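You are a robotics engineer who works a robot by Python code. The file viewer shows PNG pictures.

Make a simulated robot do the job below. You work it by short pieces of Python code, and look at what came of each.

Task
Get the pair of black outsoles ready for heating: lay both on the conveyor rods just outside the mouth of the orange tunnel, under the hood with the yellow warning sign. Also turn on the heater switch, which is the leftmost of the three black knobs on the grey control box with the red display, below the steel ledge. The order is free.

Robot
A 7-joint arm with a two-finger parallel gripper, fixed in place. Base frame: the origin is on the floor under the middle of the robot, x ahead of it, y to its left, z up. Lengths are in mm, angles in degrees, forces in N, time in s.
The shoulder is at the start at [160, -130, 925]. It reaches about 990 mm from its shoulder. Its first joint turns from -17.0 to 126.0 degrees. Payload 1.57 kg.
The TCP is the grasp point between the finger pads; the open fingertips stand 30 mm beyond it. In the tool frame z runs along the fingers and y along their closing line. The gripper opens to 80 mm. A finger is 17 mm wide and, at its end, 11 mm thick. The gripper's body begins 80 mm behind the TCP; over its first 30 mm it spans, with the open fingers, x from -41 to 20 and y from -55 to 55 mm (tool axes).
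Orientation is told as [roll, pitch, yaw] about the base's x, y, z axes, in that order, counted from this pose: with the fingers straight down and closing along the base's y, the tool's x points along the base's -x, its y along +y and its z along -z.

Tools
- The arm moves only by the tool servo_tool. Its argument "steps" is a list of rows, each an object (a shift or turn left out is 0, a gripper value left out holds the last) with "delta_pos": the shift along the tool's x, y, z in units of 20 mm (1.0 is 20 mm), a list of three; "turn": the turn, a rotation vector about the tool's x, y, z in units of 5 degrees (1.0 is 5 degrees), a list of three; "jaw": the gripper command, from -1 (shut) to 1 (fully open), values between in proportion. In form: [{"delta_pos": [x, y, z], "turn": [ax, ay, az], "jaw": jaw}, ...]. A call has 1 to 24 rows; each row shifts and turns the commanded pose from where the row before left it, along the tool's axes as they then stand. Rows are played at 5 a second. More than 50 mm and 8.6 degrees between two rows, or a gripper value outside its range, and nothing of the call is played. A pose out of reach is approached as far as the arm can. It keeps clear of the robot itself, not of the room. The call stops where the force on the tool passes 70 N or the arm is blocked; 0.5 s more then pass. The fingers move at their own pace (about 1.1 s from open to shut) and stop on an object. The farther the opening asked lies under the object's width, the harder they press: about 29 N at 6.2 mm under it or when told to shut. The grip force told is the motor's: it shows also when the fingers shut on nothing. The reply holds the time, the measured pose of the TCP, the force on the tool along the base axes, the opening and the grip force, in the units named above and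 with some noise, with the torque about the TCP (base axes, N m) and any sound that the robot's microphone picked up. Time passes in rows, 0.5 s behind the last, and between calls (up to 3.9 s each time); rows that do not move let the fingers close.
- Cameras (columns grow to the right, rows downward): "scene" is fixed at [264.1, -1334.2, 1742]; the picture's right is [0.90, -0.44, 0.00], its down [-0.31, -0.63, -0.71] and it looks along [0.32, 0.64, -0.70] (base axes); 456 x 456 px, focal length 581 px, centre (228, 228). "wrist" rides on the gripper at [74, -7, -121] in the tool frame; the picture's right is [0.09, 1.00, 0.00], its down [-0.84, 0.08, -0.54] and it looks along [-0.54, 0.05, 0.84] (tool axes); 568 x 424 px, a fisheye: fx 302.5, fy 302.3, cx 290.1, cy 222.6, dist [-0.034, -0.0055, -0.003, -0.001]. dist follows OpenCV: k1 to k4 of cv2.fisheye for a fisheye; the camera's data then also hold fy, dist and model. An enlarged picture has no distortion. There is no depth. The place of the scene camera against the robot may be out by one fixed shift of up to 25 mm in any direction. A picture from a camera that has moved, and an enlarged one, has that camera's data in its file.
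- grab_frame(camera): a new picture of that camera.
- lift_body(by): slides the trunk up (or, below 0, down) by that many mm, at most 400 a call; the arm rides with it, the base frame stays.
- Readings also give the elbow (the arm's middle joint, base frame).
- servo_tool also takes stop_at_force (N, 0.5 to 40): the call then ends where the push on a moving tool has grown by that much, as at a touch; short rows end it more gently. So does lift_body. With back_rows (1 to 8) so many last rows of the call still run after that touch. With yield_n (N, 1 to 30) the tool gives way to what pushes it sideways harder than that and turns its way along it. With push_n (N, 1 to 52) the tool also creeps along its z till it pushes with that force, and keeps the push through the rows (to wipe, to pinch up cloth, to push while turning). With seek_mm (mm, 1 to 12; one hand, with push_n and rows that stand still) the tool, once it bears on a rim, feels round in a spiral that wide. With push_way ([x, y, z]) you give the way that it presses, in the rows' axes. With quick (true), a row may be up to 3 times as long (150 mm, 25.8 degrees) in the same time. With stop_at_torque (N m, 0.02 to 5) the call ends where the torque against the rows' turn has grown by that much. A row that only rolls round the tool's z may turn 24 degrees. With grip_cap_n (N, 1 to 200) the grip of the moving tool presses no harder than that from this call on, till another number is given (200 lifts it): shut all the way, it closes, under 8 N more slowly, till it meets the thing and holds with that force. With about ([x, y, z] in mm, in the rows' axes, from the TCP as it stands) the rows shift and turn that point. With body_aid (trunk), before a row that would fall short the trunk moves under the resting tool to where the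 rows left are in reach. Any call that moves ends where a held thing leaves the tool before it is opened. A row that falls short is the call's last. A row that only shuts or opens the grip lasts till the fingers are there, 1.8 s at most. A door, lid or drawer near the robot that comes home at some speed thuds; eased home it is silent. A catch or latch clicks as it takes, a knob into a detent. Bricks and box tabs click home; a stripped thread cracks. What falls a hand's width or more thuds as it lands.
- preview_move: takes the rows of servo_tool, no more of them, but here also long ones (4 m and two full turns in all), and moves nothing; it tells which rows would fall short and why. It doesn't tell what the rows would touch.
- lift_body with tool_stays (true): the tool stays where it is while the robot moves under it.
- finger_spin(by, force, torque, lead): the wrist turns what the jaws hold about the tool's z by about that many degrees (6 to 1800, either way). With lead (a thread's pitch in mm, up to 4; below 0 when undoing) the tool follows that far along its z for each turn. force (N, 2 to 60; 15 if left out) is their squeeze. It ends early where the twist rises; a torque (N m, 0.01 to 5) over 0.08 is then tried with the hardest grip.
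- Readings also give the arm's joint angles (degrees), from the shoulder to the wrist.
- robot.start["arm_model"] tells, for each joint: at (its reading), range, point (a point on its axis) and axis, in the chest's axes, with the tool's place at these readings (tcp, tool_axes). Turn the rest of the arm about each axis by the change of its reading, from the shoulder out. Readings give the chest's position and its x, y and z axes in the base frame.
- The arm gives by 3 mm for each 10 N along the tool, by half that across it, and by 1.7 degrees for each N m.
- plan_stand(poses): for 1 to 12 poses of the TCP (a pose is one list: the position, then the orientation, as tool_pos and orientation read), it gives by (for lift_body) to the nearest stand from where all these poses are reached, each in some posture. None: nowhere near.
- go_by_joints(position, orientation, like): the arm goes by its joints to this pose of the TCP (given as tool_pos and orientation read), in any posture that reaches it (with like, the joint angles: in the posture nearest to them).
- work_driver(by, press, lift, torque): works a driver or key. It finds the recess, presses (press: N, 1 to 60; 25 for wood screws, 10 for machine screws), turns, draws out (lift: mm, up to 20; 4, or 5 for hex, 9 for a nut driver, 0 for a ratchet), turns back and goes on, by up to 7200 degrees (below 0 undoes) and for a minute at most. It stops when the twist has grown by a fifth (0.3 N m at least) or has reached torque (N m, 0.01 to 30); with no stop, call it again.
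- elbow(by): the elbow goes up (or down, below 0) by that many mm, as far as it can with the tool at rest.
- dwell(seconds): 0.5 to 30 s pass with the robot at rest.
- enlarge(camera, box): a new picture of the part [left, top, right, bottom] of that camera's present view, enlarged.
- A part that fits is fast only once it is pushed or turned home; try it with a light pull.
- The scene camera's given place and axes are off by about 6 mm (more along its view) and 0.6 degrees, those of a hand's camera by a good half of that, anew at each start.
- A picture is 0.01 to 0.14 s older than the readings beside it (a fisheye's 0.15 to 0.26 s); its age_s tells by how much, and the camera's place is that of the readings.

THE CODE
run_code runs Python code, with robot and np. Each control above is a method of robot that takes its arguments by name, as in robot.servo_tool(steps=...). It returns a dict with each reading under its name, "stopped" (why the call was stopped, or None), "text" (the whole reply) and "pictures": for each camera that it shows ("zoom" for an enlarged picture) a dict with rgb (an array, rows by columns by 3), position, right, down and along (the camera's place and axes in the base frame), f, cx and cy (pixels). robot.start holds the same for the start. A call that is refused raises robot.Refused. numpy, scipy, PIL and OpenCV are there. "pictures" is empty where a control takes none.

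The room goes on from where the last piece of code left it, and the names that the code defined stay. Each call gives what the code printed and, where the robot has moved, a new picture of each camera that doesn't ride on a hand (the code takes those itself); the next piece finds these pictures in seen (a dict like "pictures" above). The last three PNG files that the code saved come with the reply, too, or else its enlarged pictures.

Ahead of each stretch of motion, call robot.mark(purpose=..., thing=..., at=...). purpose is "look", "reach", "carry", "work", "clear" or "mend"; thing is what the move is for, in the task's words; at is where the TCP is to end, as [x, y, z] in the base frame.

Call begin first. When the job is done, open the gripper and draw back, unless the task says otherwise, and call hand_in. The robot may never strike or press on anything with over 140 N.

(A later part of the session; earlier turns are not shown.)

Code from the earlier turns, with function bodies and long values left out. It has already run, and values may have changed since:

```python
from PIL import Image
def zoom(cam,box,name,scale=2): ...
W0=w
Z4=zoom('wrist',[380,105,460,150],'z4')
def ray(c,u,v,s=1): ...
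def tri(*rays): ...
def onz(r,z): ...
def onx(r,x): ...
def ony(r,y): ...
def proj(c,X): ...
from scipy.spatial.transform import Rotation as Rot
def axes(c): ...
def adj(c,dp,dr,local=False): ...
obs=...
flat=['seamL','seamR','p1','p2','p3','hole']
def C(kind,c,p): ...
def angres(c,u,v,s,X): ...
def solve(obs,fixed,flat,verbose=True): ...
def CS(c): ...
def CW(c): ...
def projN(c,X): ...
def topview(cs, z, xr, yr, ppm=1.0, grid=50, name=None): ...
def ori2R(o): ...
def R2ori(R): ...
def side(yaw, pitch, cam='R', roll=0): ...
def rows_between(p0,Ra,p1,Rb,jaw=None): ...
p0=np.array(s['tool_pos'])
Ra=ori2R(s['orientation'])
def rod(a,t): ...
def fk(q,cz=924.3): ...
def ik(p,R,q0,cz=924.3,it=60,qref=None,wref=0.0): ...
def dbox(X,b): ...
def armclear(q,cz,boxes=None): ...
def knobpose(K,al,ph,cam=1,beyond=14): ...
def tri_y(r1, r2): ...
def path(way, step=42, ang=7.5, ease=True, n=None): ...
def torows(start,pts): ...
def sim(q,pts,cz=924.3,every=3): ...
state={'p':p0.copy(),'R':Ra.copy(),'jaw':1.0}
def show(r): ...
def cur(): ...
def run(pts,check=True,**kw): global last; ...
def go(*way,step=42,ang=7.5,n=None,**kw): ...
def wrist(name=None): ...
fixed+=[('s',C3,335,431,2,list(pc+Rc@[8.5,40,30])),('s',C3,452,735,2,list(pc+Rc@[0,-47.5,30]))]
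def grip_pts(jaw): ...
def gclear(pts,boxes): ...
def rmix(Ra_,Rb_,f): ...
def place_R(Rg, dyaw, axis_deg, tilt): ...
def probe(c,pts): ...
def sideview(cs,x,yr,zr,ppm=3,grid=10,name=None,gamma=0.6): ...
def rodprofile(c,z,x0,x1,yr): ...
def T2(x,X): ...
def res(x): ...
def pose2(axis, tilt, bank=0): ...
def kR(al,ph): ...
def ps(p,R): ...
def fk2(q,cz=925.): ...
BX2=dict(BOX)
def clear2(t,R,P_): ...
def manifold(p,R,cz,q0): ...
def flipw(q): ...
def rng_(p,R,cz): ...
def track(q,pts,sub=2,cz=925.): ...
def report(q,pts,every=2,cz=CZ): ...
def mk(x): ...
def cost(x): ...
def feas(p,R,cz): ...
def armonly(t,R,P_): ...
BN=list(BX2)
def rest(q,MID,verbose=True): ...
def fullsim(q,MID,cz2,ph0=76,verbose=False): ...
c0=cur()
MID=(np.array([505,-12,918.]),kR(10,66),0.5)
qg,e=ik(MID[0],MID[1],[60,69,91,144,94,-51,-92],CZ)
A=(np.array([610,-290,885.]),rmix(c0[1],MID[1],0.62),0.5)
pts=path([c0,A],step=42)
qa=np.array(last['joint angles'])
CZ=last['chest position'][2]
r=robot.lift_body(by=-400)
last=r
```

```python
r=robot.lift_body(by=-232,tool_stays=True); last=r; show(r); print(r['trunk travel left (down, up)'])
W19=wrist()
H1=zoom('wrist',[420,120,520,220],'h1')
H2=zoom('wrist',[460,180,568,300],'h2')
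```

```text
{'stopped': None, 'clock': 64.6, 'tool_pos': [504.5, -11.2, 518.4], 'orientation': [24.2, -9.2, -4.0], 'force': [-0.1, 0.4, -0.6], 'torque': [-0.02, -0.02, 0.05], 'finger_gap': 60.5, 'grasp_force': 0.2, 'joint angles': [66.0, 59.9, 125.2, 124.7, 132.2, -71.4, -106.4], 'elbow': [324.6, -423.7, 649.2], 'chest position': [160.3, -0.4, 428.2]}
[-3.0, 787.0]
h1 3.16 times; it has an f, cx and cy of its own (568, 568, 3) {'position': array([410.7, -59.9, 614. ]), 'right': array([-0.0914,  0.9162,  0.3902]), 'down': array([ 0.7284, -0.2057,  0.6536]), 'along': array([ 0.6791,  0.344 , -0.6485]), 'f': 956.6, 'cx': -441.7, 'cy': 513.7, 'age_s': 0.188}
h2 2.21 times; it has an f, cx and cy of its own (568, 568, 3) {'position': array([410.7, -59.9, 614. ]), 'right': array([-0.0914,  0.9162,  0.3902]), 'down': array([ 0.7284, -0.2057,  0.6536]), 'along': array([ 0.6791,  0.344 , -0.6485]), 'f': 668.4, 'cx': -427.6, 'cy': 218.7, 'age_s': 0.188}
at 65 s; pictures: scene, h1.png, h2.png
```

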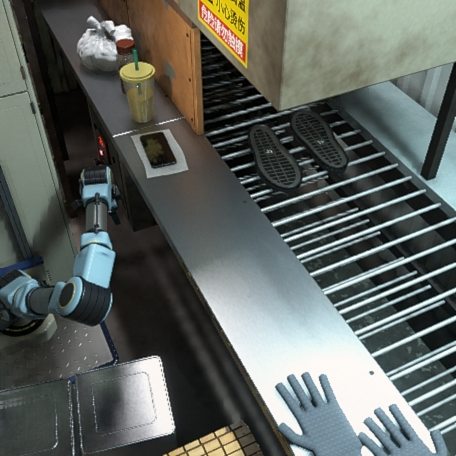

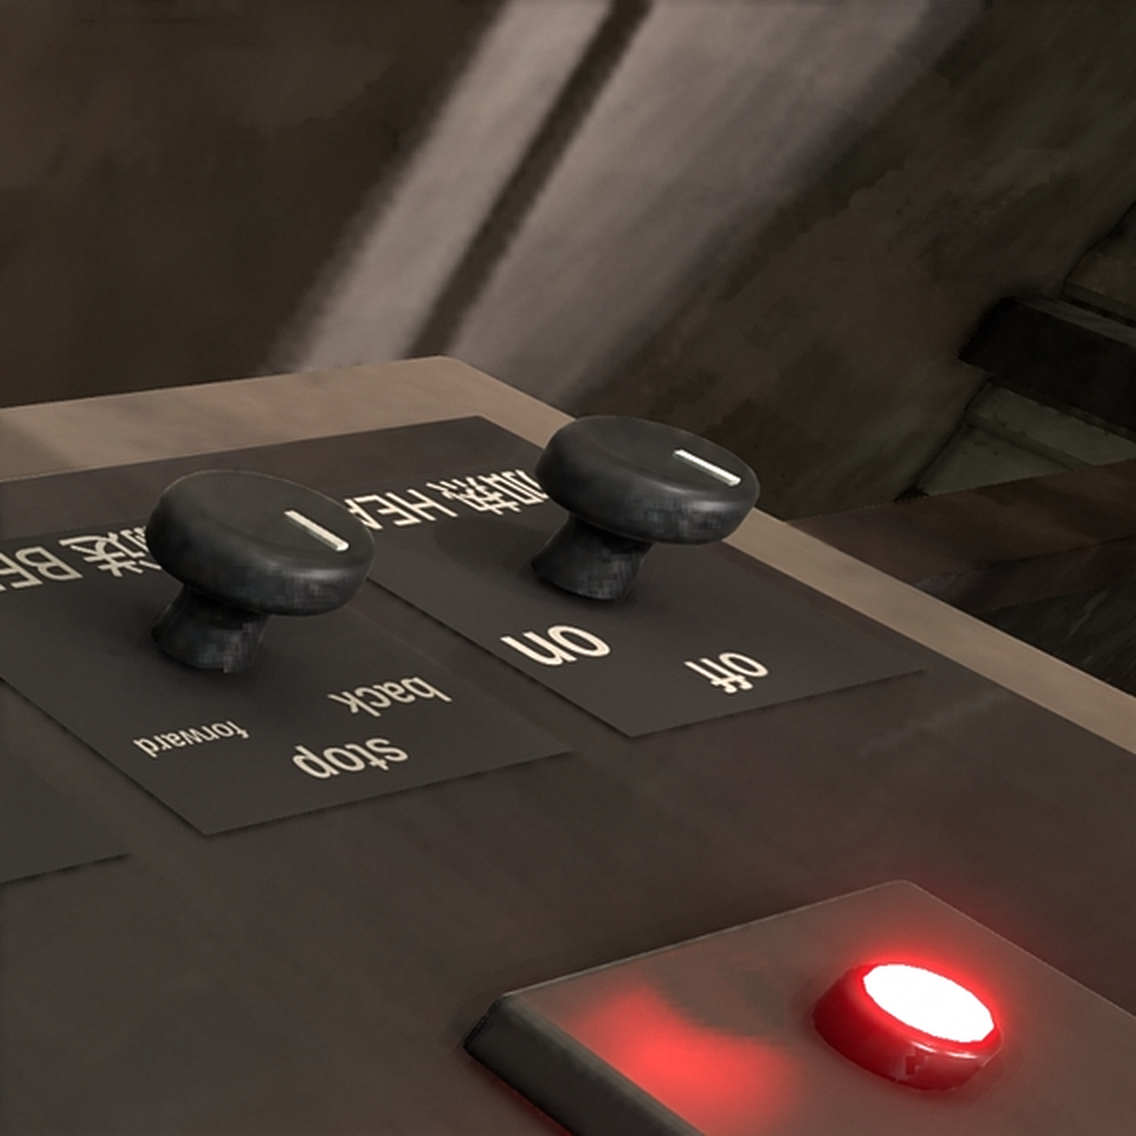

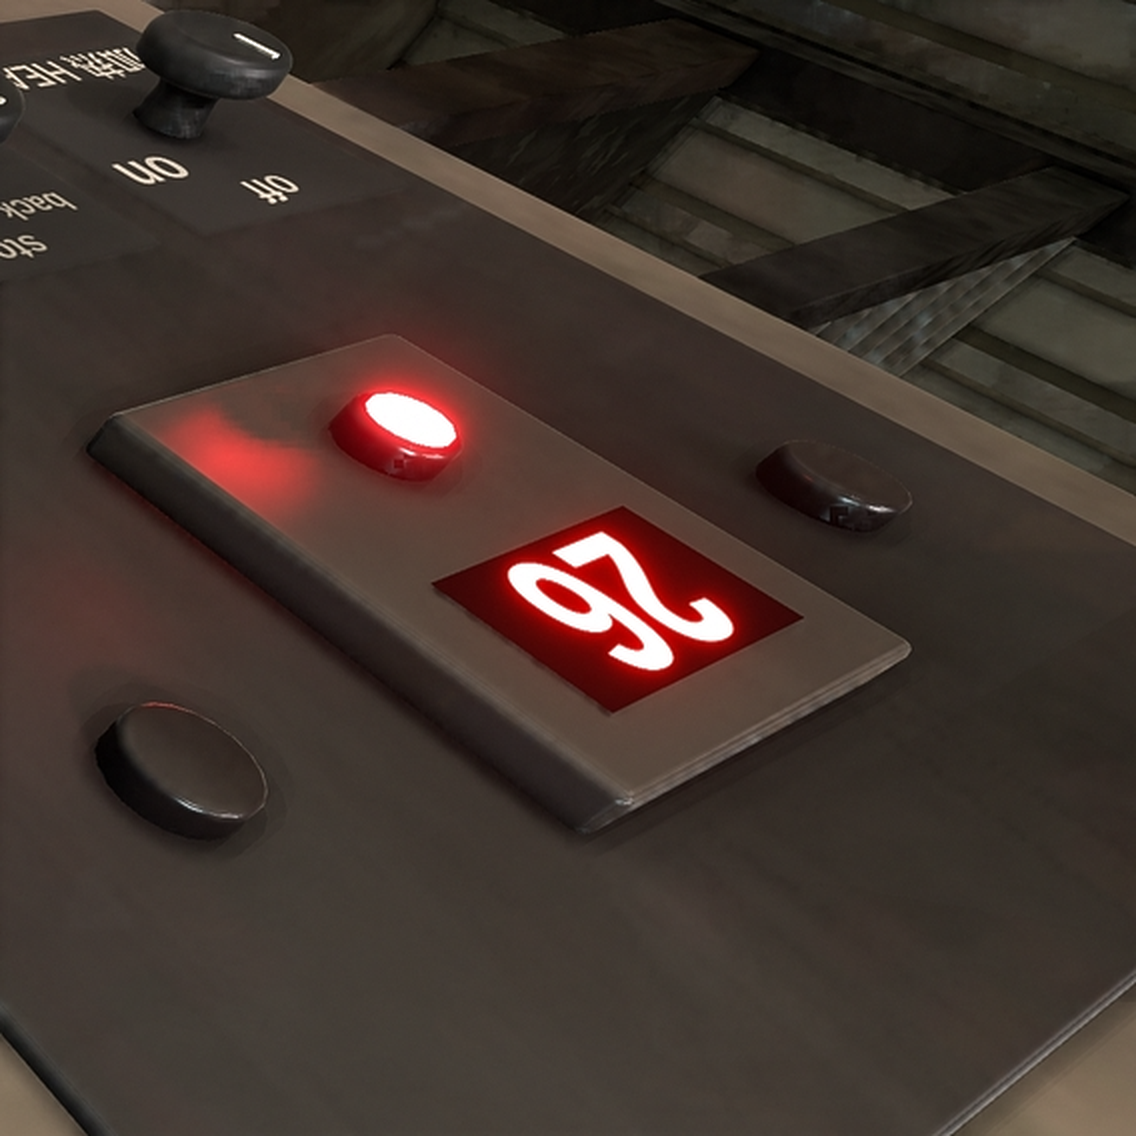

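```python
obs['knob'].append(('w',H1,707,467,2));obs['knob2'].append(('w',H1,317,531,2));obs['lamp'].append(('w',H1,929,1003,2));obs['disp'].append(('w',H2,625,802,2))
obs['on']=[('w',Z4,1136-637,1136-467,2),('w',H1,555,646,2)]
obs['off']=[('w',Z4,1136-475,1136-436,2),('w',H1,726,672,2)]
par,P=solve(obs,fixed,flat,verbose=False);print(par.round(2))
for n in ('knob','knob2','lamp','disp','on','off'): print(n,P[n].round(1))
xf=P['knob'][0];xp=P['on'][0]
a=sideview([CW(H1)],xf,(290,400),(370,480),6,gamma=0.7);b=sideview([CW(H1)],xp,(290,400),(370,480),6,gamma=0.7)
Image.fromarray(np.hstack([a,b])).save('t1.png')
```

```text
[ 2.9700e+00  8.2000e+00 -1.8160e+01 -3.8000e-01  3.4000e-01  6.5000e-01
  2.6200e+00  8.7000e-01 -6.9500e+00  3.1000e-01 -3.1000e-01 -5.0000e-02
  7.2017e+02]
knob [539.7 339.2 440. ]
knob2 [539.8 240.1 439.9]
lamp [550.8 240.  546.5]
disp [559.9 196.6 610.3]
on [568.1 313.3 447.9]
off [568.1 339.7 463.5]
at 65 s; pictures: t1.png
```

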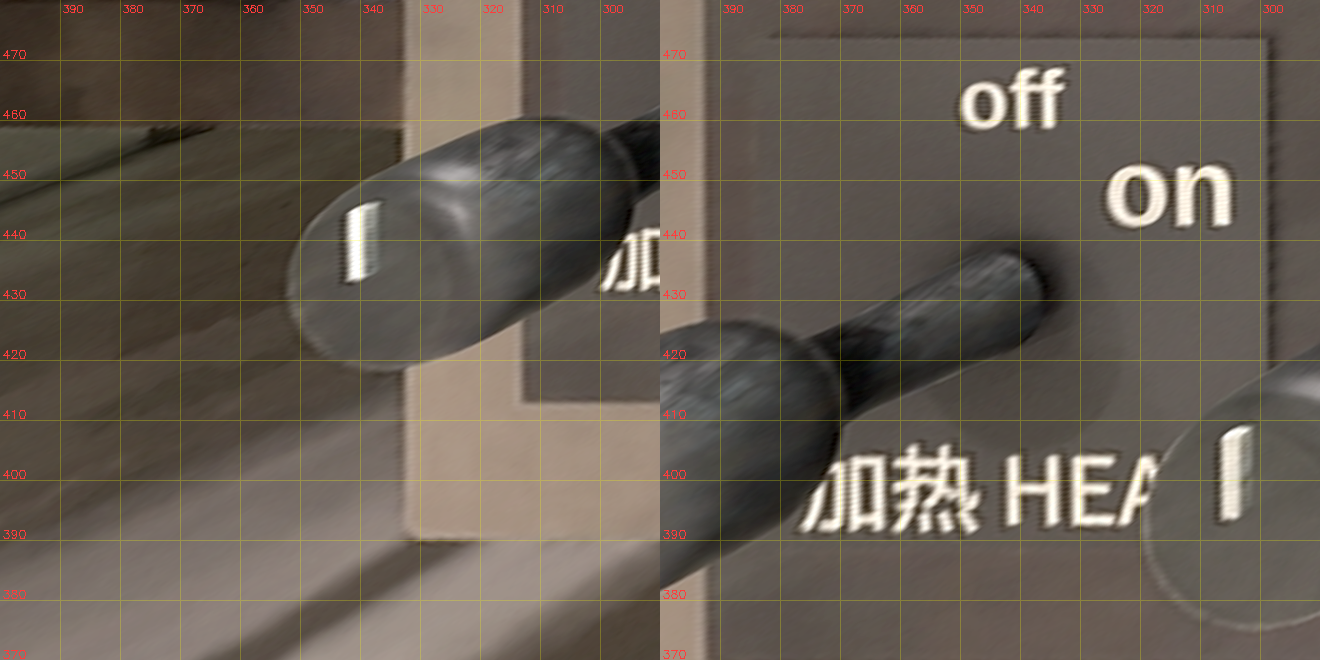

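```python
K=np.array([547,340,431.])
BX2['ctl']=([568,50,330],[800,430,700]);BX2['disp']=([550,195,505],[580,292,612]);BX2['knobs']=([539,120,414],[580,258,449])
BL=np.array([b[0] for b in BX2.values()],float);BH=np.array([b[1] for b in BX2.values()],float);BN=list(BX2)
c0=cur();qn=np.array(last['joint angles']);CZ=last['chest position'][2]
for ph0 in (82,78):
  for al in (28,26,24):
    PRE=(np.array([523,326,495.]),kR(16,ph0),0.5)
    pts=path([c0,(np.array([515,160,505.]),kR(11,72),0.5),PRE],step=40)
    tail=[(*knobpose(K+[-5,-3,20],al-4,ph0,beyond=20),0.5)]+[(*knobpose(K,al,f,beyond=20),0.5) for f in np.linspace(ph0,ph0-64,9)]
    print(ph0,al,len(pts),robot.preview_move(steps=torows(c0,pts+tail))['text'][:200])
ph0=82;al=26
PRE=(np.array([523,326,495.]),kR(16,ph0),0.5)
pts=path([c0,(np.array([515,160,505.]),kR(11,72),0.5),PRE],step=40)
tail=[(*knobpose(K+[-5,-3,20],al-4,ph0,beyond=20),0.5)]+[(*knobpose(K,al,f,beyond=20),0.5) for f in np.linspace(ph0,ph0-64,9)]
report(qn,pts+tail,1,CZ);
```

```text
82 28 10 every row is in reach
82 26 10 every row is in reach
82 24 10 every row is in reach
78 28 10 every row is in reach
78 26 10 every row is in reach
78 24 10 every row is in reach
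0 [506.   7. 517.] 0.0 [  63.   58.  124.  124.  132.  -70. -105.] elb [ 337. -410.  662.] [('ledge', 39), ('ctl', 44)]
1 [508.  45. 514.] 0.0 [  58.   53.  121.  123.  131.  -67. -101.] elb [ 354. -377.  685.] [('cab', 31), ('ctl', 33)]
2 [511.  82. 511.] 0.0 [ 52.  49. 117. 121. 131. -65. -99.] elb [ 369. -341.  705.] [('cab', 10), ('ctl', 31)]
3 [513. 120. 508.] 0.0 [ 45.  46. 112. 118. 130. -64. -96.] elb [ 381. -302.  721.] [('cab', 12), ('ctl', 29)]
4 [515. 157. 505.] 0.0 [ 38.  42. 107. 115. 130. -63. -94.] elb [ 392. -261.  734.] [('cab', 13), ('disp', 15)]
5 [517. 195. 503.] 0.0 [ 29.  39. 100. 111. 130. -63. -93.] elb [ 398. -216.  745.] [('disp', 9), ('cab', 13)]
6 [519. 232. 500.] 0.0 [ 19.  38.  93. 106. 129. -65. -91.] elb [ 404. -171.  750.] [('disp', 9), ('cab', 13)]
7 [521. 270. 498.] 0.0 [  8.  37.  86. 100. 128. -67. -89.] elb [ 410. -127.  747.] [('disp', 9), ('cab', 13)]
8 [522. 307. 496.] 0.0 [ -2.  39.  80.  94. 126. -71. -88.] elb [416. -83. 738.] [('disp', 9), ('cab', 12)]
9 [523. 326. 495.] 0.0 [ -7.  40.  77.  90. 124. -73. -88.] elb [419. -60. 732.] [('disp', 9), ('cab', 12)]
10 [535. 334. 469.] 0.0 [-10.  40.  73.  93. 118. -69. -83.] elb [416. -48. 731.] [('cab', 5), ('disp', 7)]
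11 [538. 337. 449.] 0.0 [-12.  40.  69.  96. 113. -67. -78.] elb [414. -40. 731.] [('cab', -1), ('ctl', 8)]
12 [538. 335. 448.] 0.0 [ -6.  38.  72. 102. 110. -57. -73.] elb [411. -65. 740.] [('ctl', 8), ('cab', 9)]
13 [538. 333. 447.] 0.0 [ -1.  36.  73. 107. 107. -47. -66.] elb [405. -88. 748.] [('cab', 7), ('ctl', 8)]
14 [538. 330. 446.] 0.0 [  3.  34.  73. 113. 100. -37. -57.] elb [ 397. -106.  756.] [('ctl', 8), ('disp', 9)]
15 [538. 328. 445.] 0.0 [  6.  32.  72. 117.  87. -27. -41.] elb [ 386. -116.  765.] [('ctl', 8), ('cab', 9)]
16 [538. 327. 443.] 0.0 [  9.  33.  73. 122.  63. -24. -17.] elb [ 394. -131.  759.] [('ctl', 8), ('disp', 9)]
17 [538. 325. 441.] 0.0 [ 14.  42.  79. 125.  45. -30.  -4.] elb [ 437. -160.  723.] [('knobs', -1), ('ctl', 8)]
18 [538. 324. 439.] 0.0 [ 17.  52.  84. 129.  32. -38.   2.] elb [ 479. -185.  672.] [('knobs', -1), ('ctl', 8)]
19 [538. 323. 437.] 0.0 [ 18.  62.  86. 131.  21. -43.   6.] elb [ 512. -201.  616.] [('knobs', -1), ('ctl', 8)]
at 65 s; pictures: scene
```

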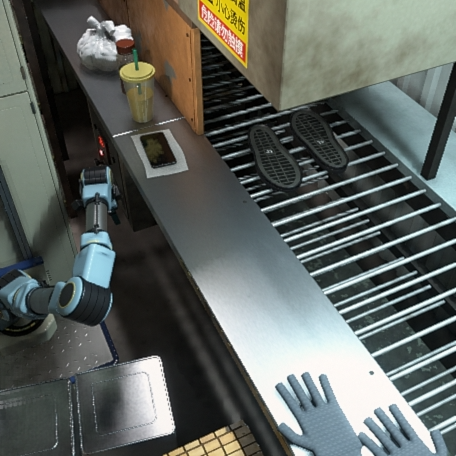

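```python
robot.mark(purpose='reach',thing='heater switch',at=[538,337,449])
pts=path([c0,(np.array([514,160,505.]),kR(11,72),0.5),PRE],step=32)
r=run(pts)
W20=wrist('w20')
H3=zoom('wrist',[215,140,365,290],'h3')
H4=zoom('scene',[60,110,150,220],'h4')
```

```text
{'stopped': None, 'clock': 68.1, 'tool_pos': [525.5, 324.8, 495.6], 'orientation': [8.5, -15.6, -2.3], 'force': [0.1, 0.3, -0.8], 'torque': [-0.01, 0.0, 0.01], 'finger_gap': 60.5, 'grasp_force': 0.0, 'joint angles': [-6.1, 41.2, 79.1, 90.1, 123.2, -74.6, -87.8], 'elbow': [423.4, -62.0, 724.7], 'chest position': [160.6, 0.9, 426.8]}
["joints allow a turn about the tool's z of: [30.0, -90.0]"]
h3 3.60 times; it has an f, cx and cy of its own (568, 568, 3) {'position': array([423.3, 304.6, 589.9]), 'right': array([-0.0903,  0.9892,  0.1159]), 'down': array([ 0.6578, -0.0281,  0.7527]), 'along': array([ 0.7477,  0.1442, -0.6481]), 'f': 1087.5, 'cx': 284.0, 'cy': 313.7, 'age_s': 0.198}
h4 4.15 times; it has an f, cx and cy of its own (456, 456, 3) {'position': array([  264.1, -1334.2,  1742. ]), 'right': array([ 0.8968, -0.4425,  0.    ]), 'down': array([-0.3099, -0.6281, -0.7137]), 'along': array([ 0.3158,  0.6401, -0.7004]), 'f': 2409.5, 'cx': 737.9, 'cy': 489.2, 'age_s': 0.094}
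at 68 s; pictures: scene, w20.png, h3.png, h4.png
```

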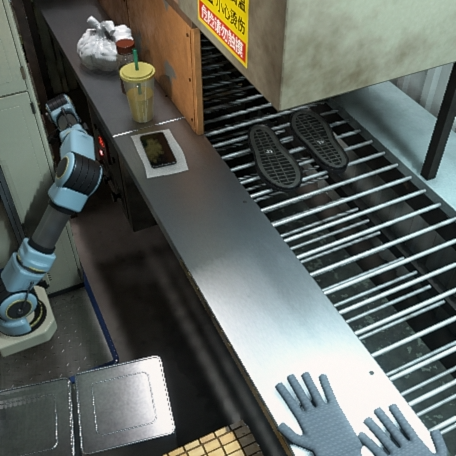

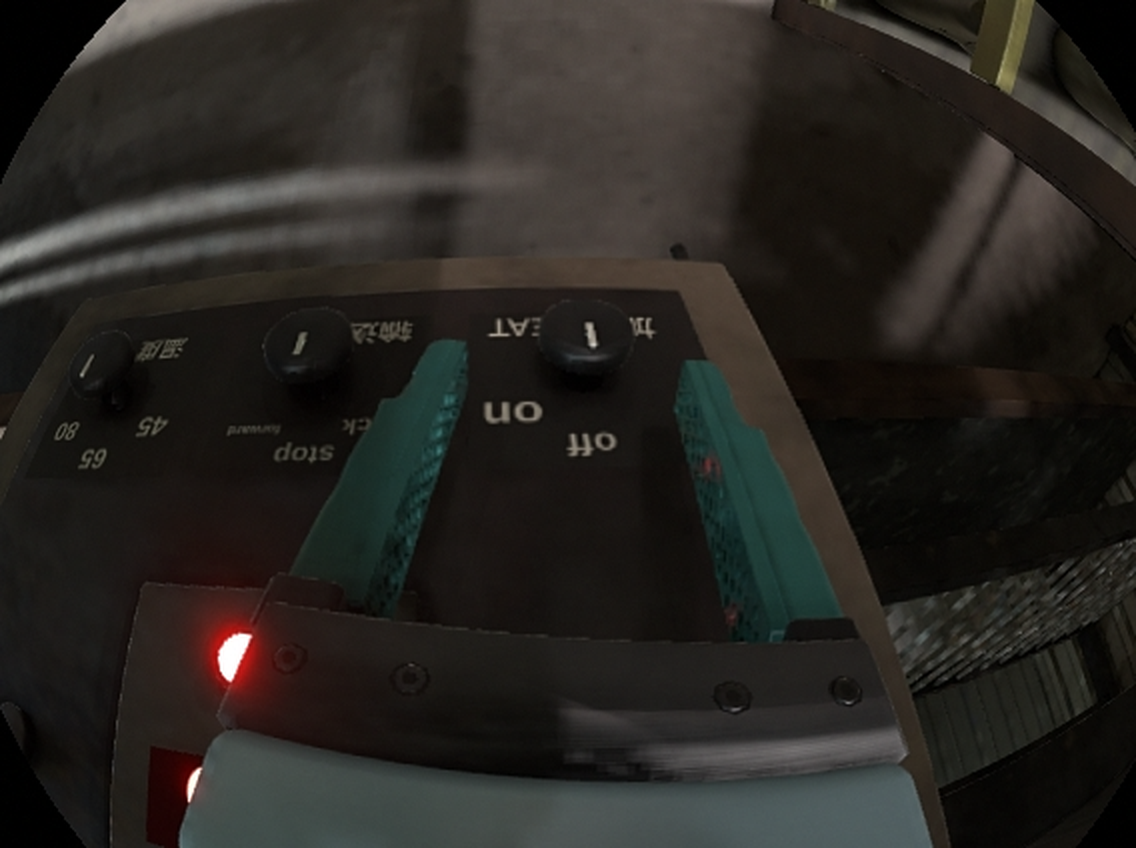

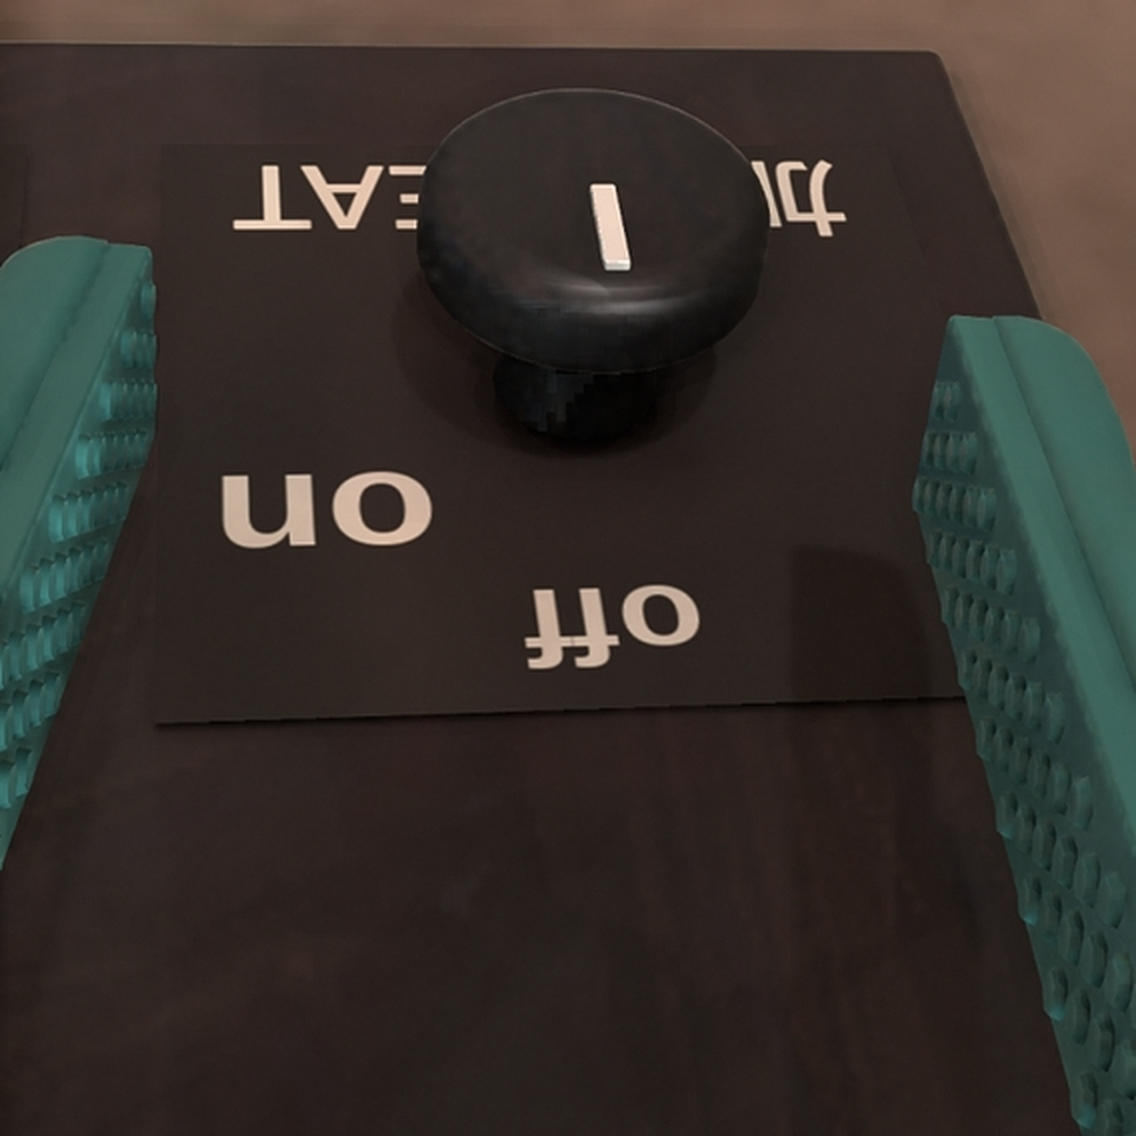

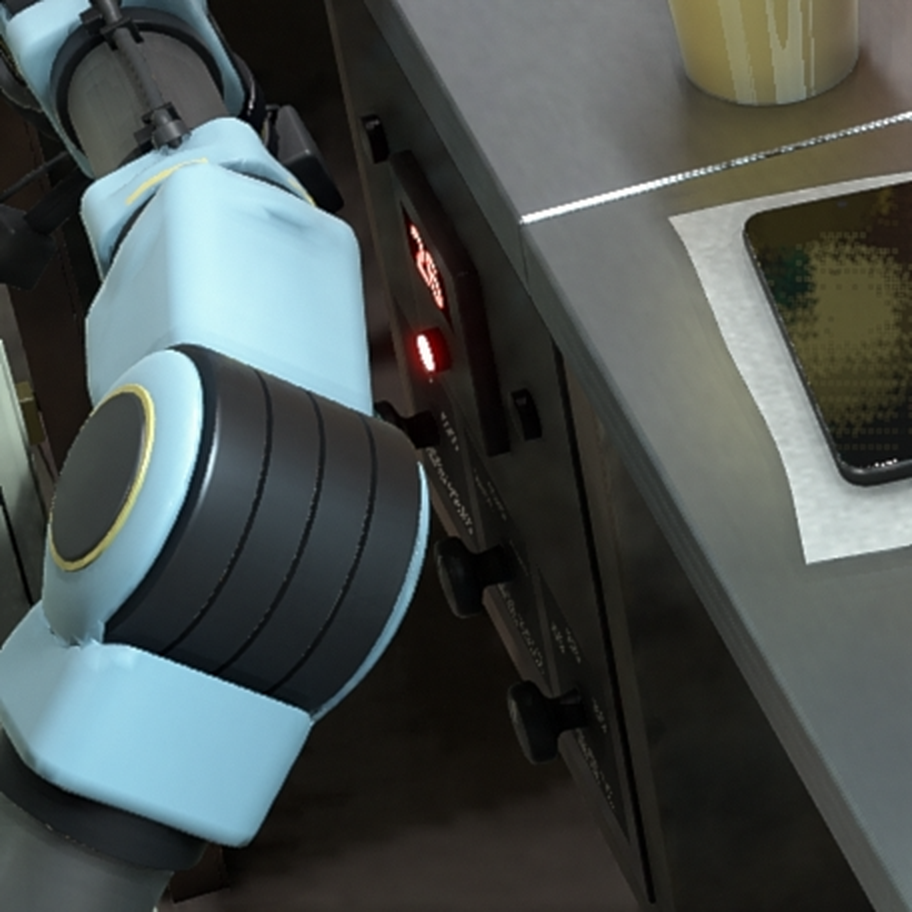

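```python
obs['knob'].append(('w',H3,610,224,2));obs['on'].append(('w',H3,327,509,2));obs['off'].append(('w',H3,612,627,2));obs['knob2'].append(('w',W20,300,343,2))
par,P=solve(obs,fixed,flat,verbose=False);print(par.round(2))
for n in ('knob','knob2','lamp','on','off'): print(n,P[n].round(1),[np.round(proj(C(k,c,par),P[n])*2+0.5-[u,v],0).tolist() for k,c,u,v,s_ in obs[n]])
print('two-view',tri(ray(CW(H1),707,467,2),ray(CW(H3),610,224,2)),'raw',tri(ray(H1,707,467,2),ray(H3,610,224,2)))
xf=P['knob'][0];xp=P['on'][0]
a=sideview([CW(H3)],xf,(305,375),(395,475),6,gamma=0.6);b=sideview([CW(H3)],xf+7,(305,375),(395,475),6,gamma=0.6);c=sideview([CW(H3)],xp,(305,375),(395,475),6,gamma=0.6)
Image.fromarray(np.hstack([a,b,c])).save('t1.png')
pc,Rc,_=cur()
for X,uv in [([8.5,-30.25,30],(151,247)),([8.5,30.25,30],(950,316)),([-8.5,30.25,30],(912,500))]: print((proj(CW(H3),pc+Rc@X)*2+0.5).round(0),uv)
```

```text
[ 2.560e+00  8.380e+00 -1.805e+01 -3.900e-01  3.300e-01  6.300e-01
  2.740e+00  7.800e-01 -6.760e+00  2.900e-01 -3.400e-01 -4.000e-02
  7.201e+02]
knob [539.9 338.1 440.6] [[0.0, -3.0], [-1.0, -4.0], [-1.0, 3.0], [0.0, -1.0]]
knob2 [540.1 240.1 439.9] [[-0.0, -3.0], [1.0, -3.0], [-1.0, 1.0], [-0.0, -0.0]]
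lamp [550.9 240.  546.4] [[-1.0, -2.0], [2.0, -4.0], [-2.0, 1.0]]
on [568.1 312.6 448.2] [[0.0, -4.0], [-1.0, 2.0], [0.0, -0.0]]
off [568.  338.2 464.2] [[-3.0, -2.0], [0.0, 2.0], [1.0, -0.0]]
two-view (array([539.6, 338. , 440.7]), [0.3, 0.3]) raw (array([543.4, 337. , 438.4]), [0.1, 0.1])
[161. 235.] (151, 247)
[941. 304.] (950, 316)
[903. 494.] (912, 500)
at 68 s; pictures: t1.png
```

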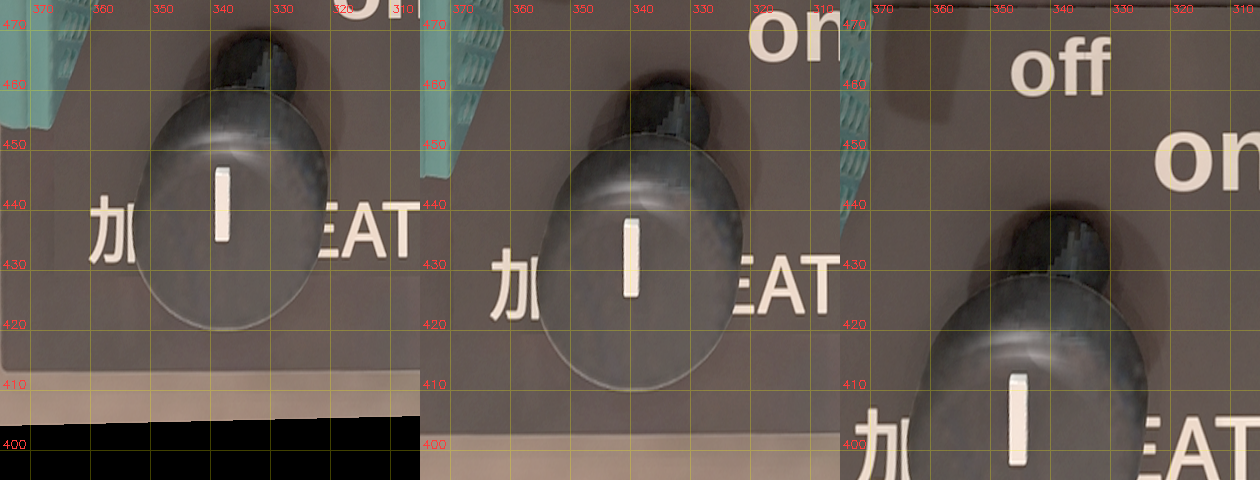

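```python
K=np.array([547.5,338.2,432.]);AL=27;BEY=19;PH0=81
c0=cur()
pts=path([c0,(*knobpose(K+[-5,-2,18],AL-4,PH0,beyond=BEY),0.4),(*knobpose(K,AL,PH0,beyond=BEY),0.3)],step=10,ang=3)
print(len(pts),pts[-1][0])
r=run(pts,stop_at_force=8)
W21=wrist('w21')
H5=zoom('wrist',[215,140,365,290],'h5')
pc,Rc,_=cur();print('knob in tool',Rc.T@(K-pc))
print((proj(CW(H5),P['knob'])*2+0.5).round(0))
```

```text
7 [538.8741805  335.55170155 448.72069835]
{'stopped': None, 'clock': 70.7, 'tool_pos': [537.7, 334.8, 448.9], 'orientation': [10.0, -26.4, -4.4], 'force': [-0.2, -1.0, -0.1], 'torque': [-0.01, -0.01, -0.03], 'finger_gap': 52.1, 'grasp_force': 0.1, 'joint angles': [-10.3, 40.1, 71.8, 97.8, 110.4, -67.0, -76.1], 'elbow': [421.6, -45.3, 726.7], 'chest position': [160.6, 0.8, 426.8]}
["joints allow a turn about the tool's z of: [20.0, -100.0]"]
h5 3.60 times; it has an f, cx and cy of its own (568, 568, 3) {'position': array([417.6, 318.2, 521. ]), 'right': array([-0.0821,  0.9905,  0.1109]), 'down': array([ 0.5026, -0.0549,  0.8628]), 'along': array([ 0.8606,  0.1266, -0.4933]), 'f': 1087.5, 'cx': 284.0, 'cy': 313.7, 'age_s': 0.19}
knob in tool [-1.00412819  0.71600895 19.79113584]
[554. 501.]
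at 71 s; pictures: scene, w21.png, h5.png
```

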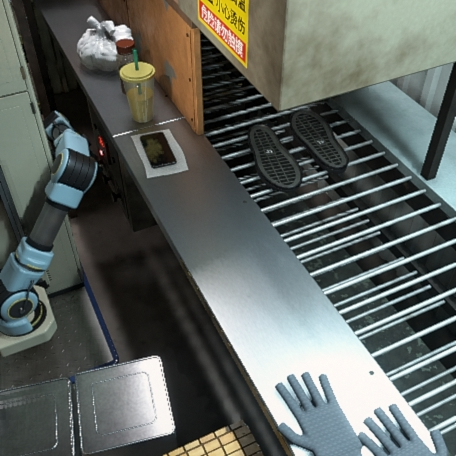

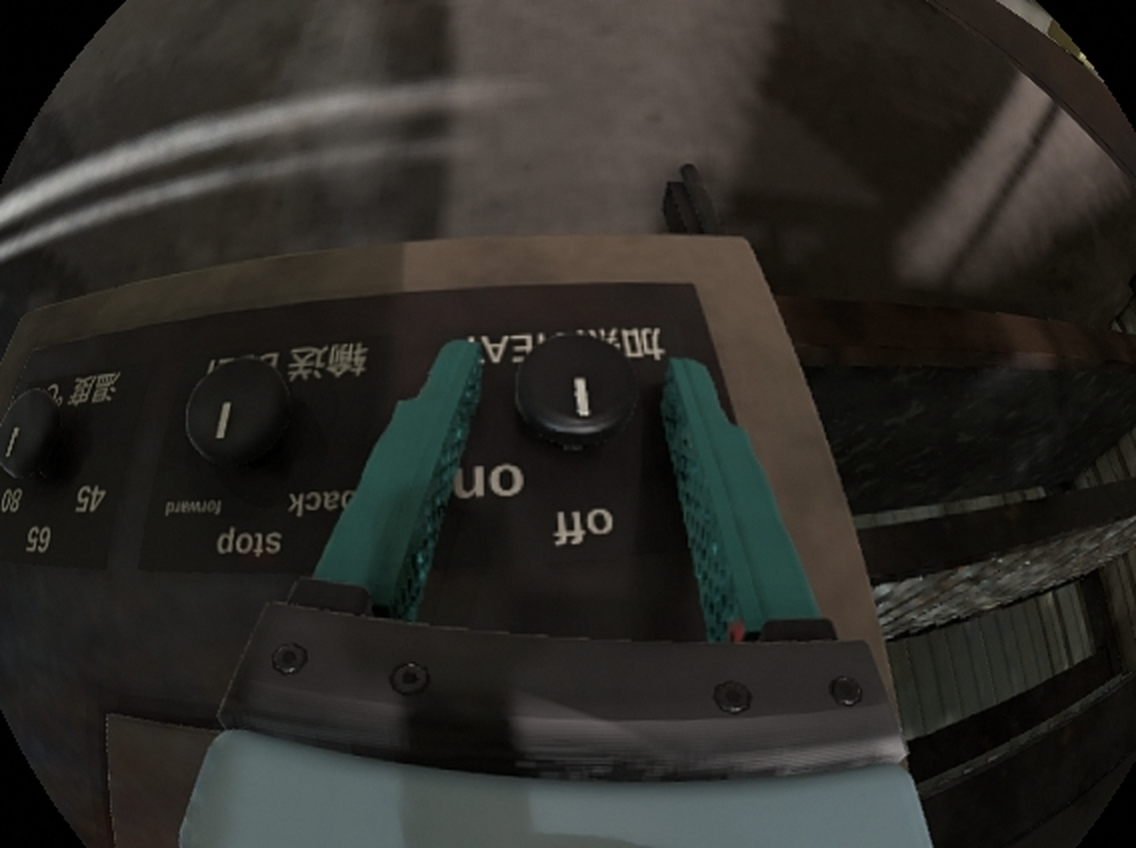

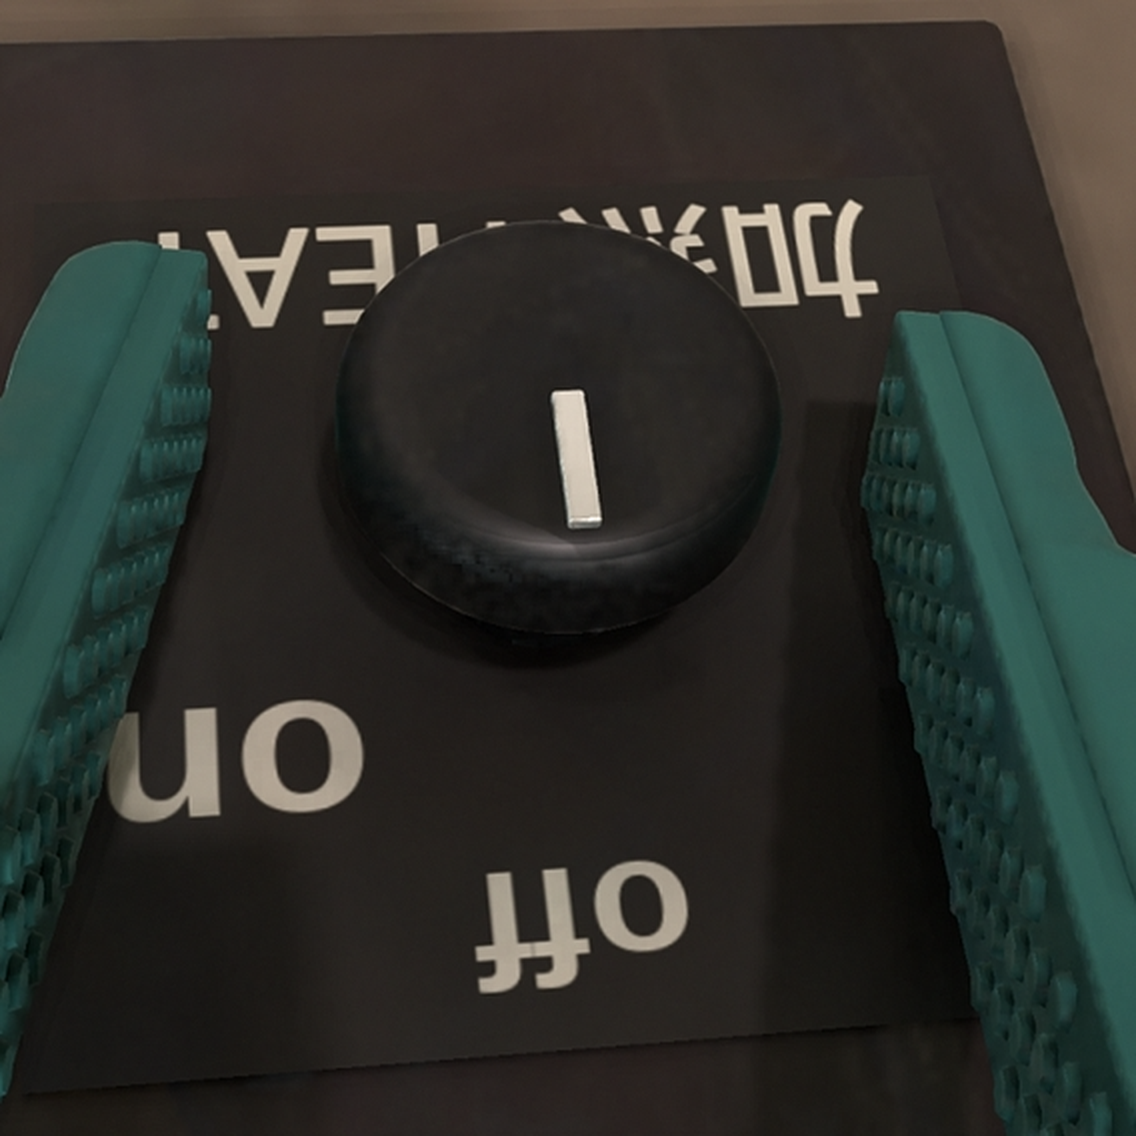

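```python
print('H3+H5',tri(ray(CW(H3),610,224,2),ray(CW(H5),577,456,2)),'H1+H5',tri(ray(CW(H1),707,467,2),ray(CW(H5),577,456,2)))
# scale from the two knobs' pitch and the head's width
for x in (537,540,543):
    a=onx(ray(CW(H5),577,456,2),x);b=onx(ray(CW(W21),223,420,2),x);c=onx(ray(CW(W21),13,441,2),x);print(x,a,b,c,np.linalg.norm(a-b).round(1),np.linalg.norm(b-c).round(1))
for x in (537,540,543):
    a=onx(ray(CW(H3),610,224,2),x);b=onx(ray(CW(W20),300,343,2),x);c=onx(ray(CW(W20),87,365,2),x);print(x,a,b,c,np.linalg.norm(a-b).round(1),np.linalg.norm(b-c).round(1))
print(CW(H5)['position'],pc+Rc@[74,-7,-121],H5['position'])
print(Rc.T@axes(H5), Rc.T@(H5['position']-pc))
print(Ra.T@axes(W0), Ra.T@(W0['position']-p0))
```

```text
H3+H5 (array([546.9, 340.6, 431.9]), [0.7, 0.7]) H1+H5 (array([539.6, 340.3, 438.5]), [1.2, 1.2])
537 [537.  339.8 438.8] [537.  241.9 438.7] [537.  145.3 438.9] 97.9 96.6
540 [540.  340.2 436.8] [540.  240.  436.6] [540.  141.1 436.8] 100.2 98.9
543 [543.  340.7 434.7] [543.  238.2 434.6] [543.  136.9 434.8] 102.5 101.3
537 [537.  337.3 444.4] [537.  241.7 443.8] [537.  146.4 444.5] 95.6 95.3
540 [540.  338.1 440.6] [540.  240.1 440. ] [540.  142.4 440.6] 98.0 97.7
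543 [543.  338.9 436.8] [543.  238.5 436.2] [543.  138.3 436.8] 100.4 100.2
[411.94780054 320.01867837 525.31609378] [417.18336273 316.08567978 521.64279594] [417.6 318.2 521. ]
[[ 0.09207647 -0.83626178 -0.54053941]
 [ 0.99581096  0.07924877  0.04710204]
 [ 0.00345392 -0.54261448  0.840002  ]] [  74.05901481   -5.01198871 -119.95049935]
[[ 8.98618625e-02 -8.36932941e-01 -5.39785921e-01]
 [ 9.95958355e-01  7.54393921e-02  4.87579706e-02]
 [-1.00000000e-04 -5.42000000e-01  8.40300000e-01]] [  73.51105815   -6.27170862 -121.4       ]
at 71 s; pictures: none, as the robot has not moved
```

```python
r=robot.servo_tool(steps=[{'jaw':-1}]); last=r; state['jaw']=-1; show(r)
H6=zoom('wrist',[215,140,365,290],'h6')
pc,Rc,_=cur()
KT=np.array([0,0.2,21.8]);Kc=pc+Rc@KT;print(Kc)
def turnpts(angles,jaw=-1):
    out=[]
    for a in angles:
        Q=Rot.from_rotvec([np.radians(a),0,0]).as_matrix();out.append((Kc+Q@(pc-Kc),Q@Rc,jaw))
    return out
tp=turnpts([2,6,11,17,23,29,35,41,47,52,56,59,61])
print(robot.preview_move(steps=torows(cur(),tp))['text'])
q=np.array(last['joint angles'])
for o in track(q,tp,3,426.8)[::2]:
    c=armonly(*o[2:]);print(o[0].round(0),o[4][3].round(0),{k:int(c[k]) for k in ('cab','ledge','ctl')})
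```

```text
{'stopped': None, 'clock': 71.5, 'tool_pos': [537.4, 338.3, 449.2], 'orientation': [10.0, -26.4, -4.3], 'force': [0.3, 2.9, -0.2], 'torque': [0.04, 0.01, 0.07], 'finger_gap': 33.3, 'grasp_force': 28.4, 'joint angles': [-10.4, 40.2, 71.7, 97.5, 110.4, -67.1, -76.3], 'elbow': [417.2, -43.9, 727.2], 'chest position': [160.6, 0.9, 426.8]}
['mean force: [0.02, 1.18, -0.07]', "joints allow a turn about the tool's z of: [20.0, -100.0]"]
h6 3.60 times; it has an f, cx and cy of its own (568, 568, 3) {'position': array([417.7, 319.6, 523.4]), 'right': array([-0.0849,  0.9898,  0.1142]), 'down': array([ 0.5032, -0.0563,  0.8623]), 'along': array([ 0.8601,  0.1306, -0.4933]), 'f': 1087.5, 'cx': 284.0, 'cy': 313.7, 'age_s': 0.192}
[547.20212124 341.55670845 430.00124303]
every row is in reach
[ -9.  40.  72.  99. 110. -65. -75.] [419. -50. 728.] {'cab': 6, 'ledge': 67, 'ctl': 78}
[ -3.  38.  75. 105. 106. -54. -68.] [416. -79. 737.] {'cab': 11, 'ledge': 70, 'ctl': 81}
[  4.  36.  76. 113.  97. -40. -55.] [ 407. -109.  747.] {'cab': 11, 'ledge': 75, 'ctl': 81}
[  9.  35.  76. 120.  75. -29. -30.] [ 402. -130.  752.] {'cab': 11, 'ledge': 78, 'ctl': 81}
[ 15.  45.  82. 126.  47. -34.  -8.] [ 450. -165.  708.] {'cab': 11, 'ledge': 43, 'ctl': 77}
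[ 17.  56.  86. 129.  33. -41.  -1.] [ 493. -189.  651.] {'cab': 11, 'ledge': 13, 'ctl': 66}
[ 17.  62.  87. 131.  25. -44.   2.] [ 512. -199.  616.] {'cab': 11, 'ledge': 22, 'ctl': 61}
at 72 s; pictures: scene, h6.png
```

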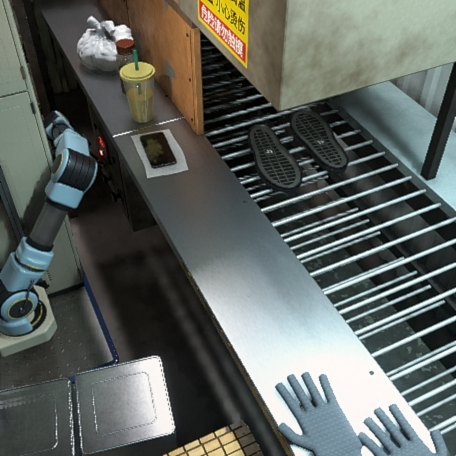

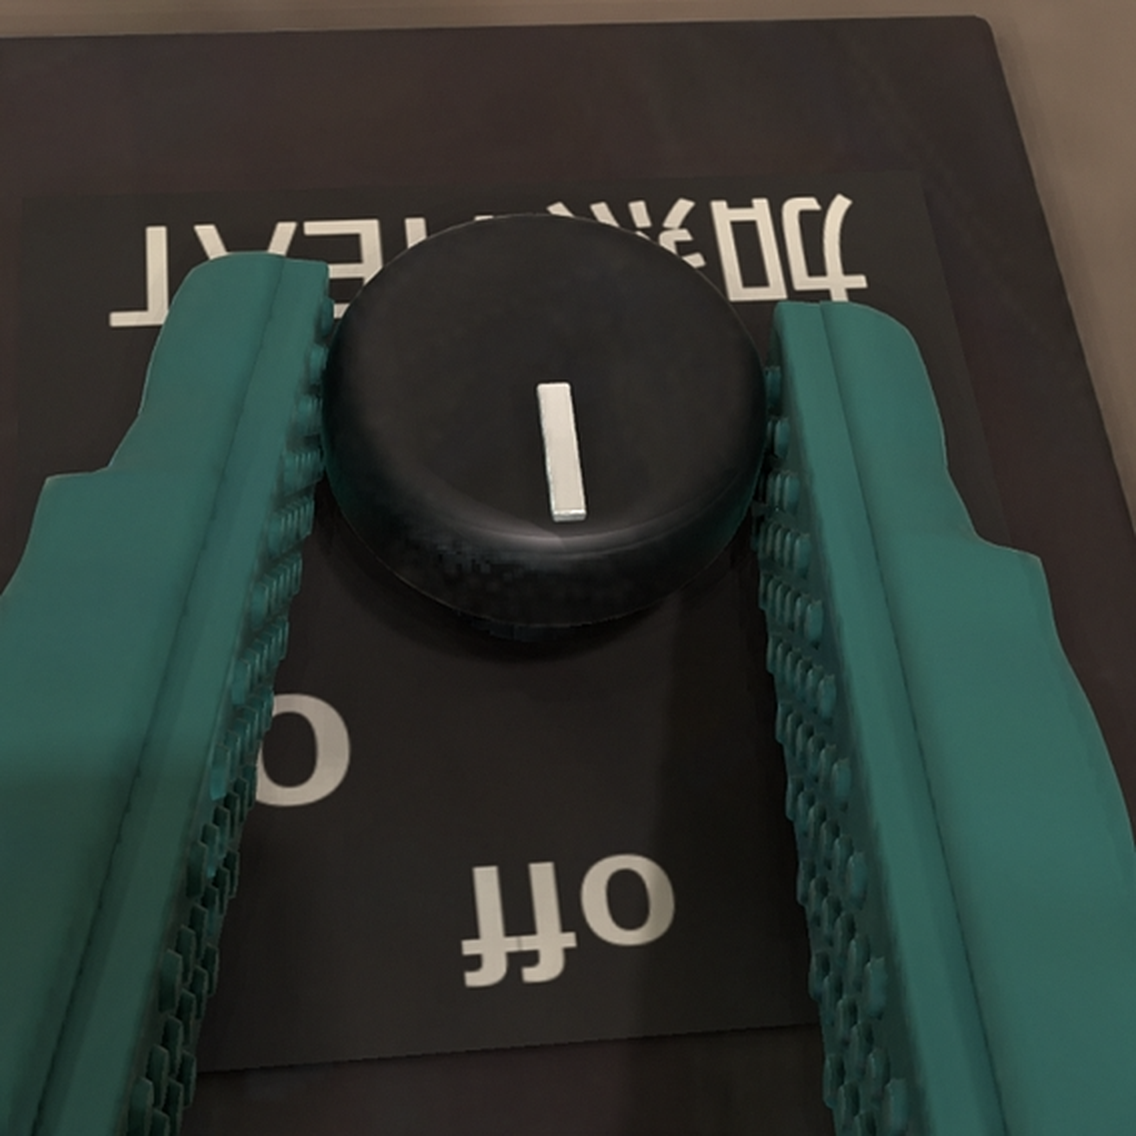

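```python
tp=turnpts([2,6,11,17,23,29,35,41,47,52,56,58.5,60])
robot.mark(purpose='work',thing='heater switch',at=tp[-1][0].round(0).tolist())
try:
    r=run(tp,stop_at_torque=0.5,stop_at_force=25)
except robot.Refused as ex:
    print('refused',ex); r=run(tp,stop_at_torque=0.5)
W22=wrist('w22')
H7=zoom('wrist',[190,115,390,315],'h7')
H8=zoom('scene',[60,110,150,220],'h8')
p2,R2,_=cur();print('turned',np.degrees(Rot.from_matrix(R2@Rc.T).as_rotvec()).round(1))
```

```text
{'stopped': None, 'clock': 74.4, 'tool_pos': [537.0, 322.2, 436.8], 'orientation': [71.0, -9.9, -25.3], 'force': [0.2, 5.9, 0.2], 'torque': [0.03, 0.08, 0.0], 'finger_gap': 33.3, 'grasp_force': 29.0, 'joint angles': [17.5, 62.1, 87.6, 130.7, 27.9, -45.0, -1.3], 'elbow': [512.5, -202.1, 615.9], 'chest position': [159.2, 0.5, 428.9]}
["joints allow a turn about the tool's z of: [150.0, -110.0]", 'heard: click']
h7 2.59 times; it has an f, cx and cy of its own (568, 568, 3) {'position': array([418.4, 250.8, 456.4]), 'right': array([-0.0898,  0.4004,  0.9119]), 'down': array([ 0.4977, -0.7752,  0.3893]), 'along': array([ 0.8627,  0.4888, -0.1296]), 'f': 782.8, 'cx': 284.2, 'cy': 307.2, 'age_s': 0.215}
h8 4.15 times; it has an f, cx and cy of its own (456, 456, 3) {'position': array([  264.1, -1334.2,  1742. ]), 'right': array([ 0.8968, -0.4425,  0.    ]), 'down': array([-0.3099, -0.6281, -0.7137]), 'along': array([ 0.3158,  0.6401, -0.7004]), 'f': 2409.5, 'cx': 737.9, 'cy': 489.2, 'age_s': 0.11}
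turned [59.7 -0.4  0. ]
at 74 s; pictures: scene, w22.png, h7.png, h8.png
```

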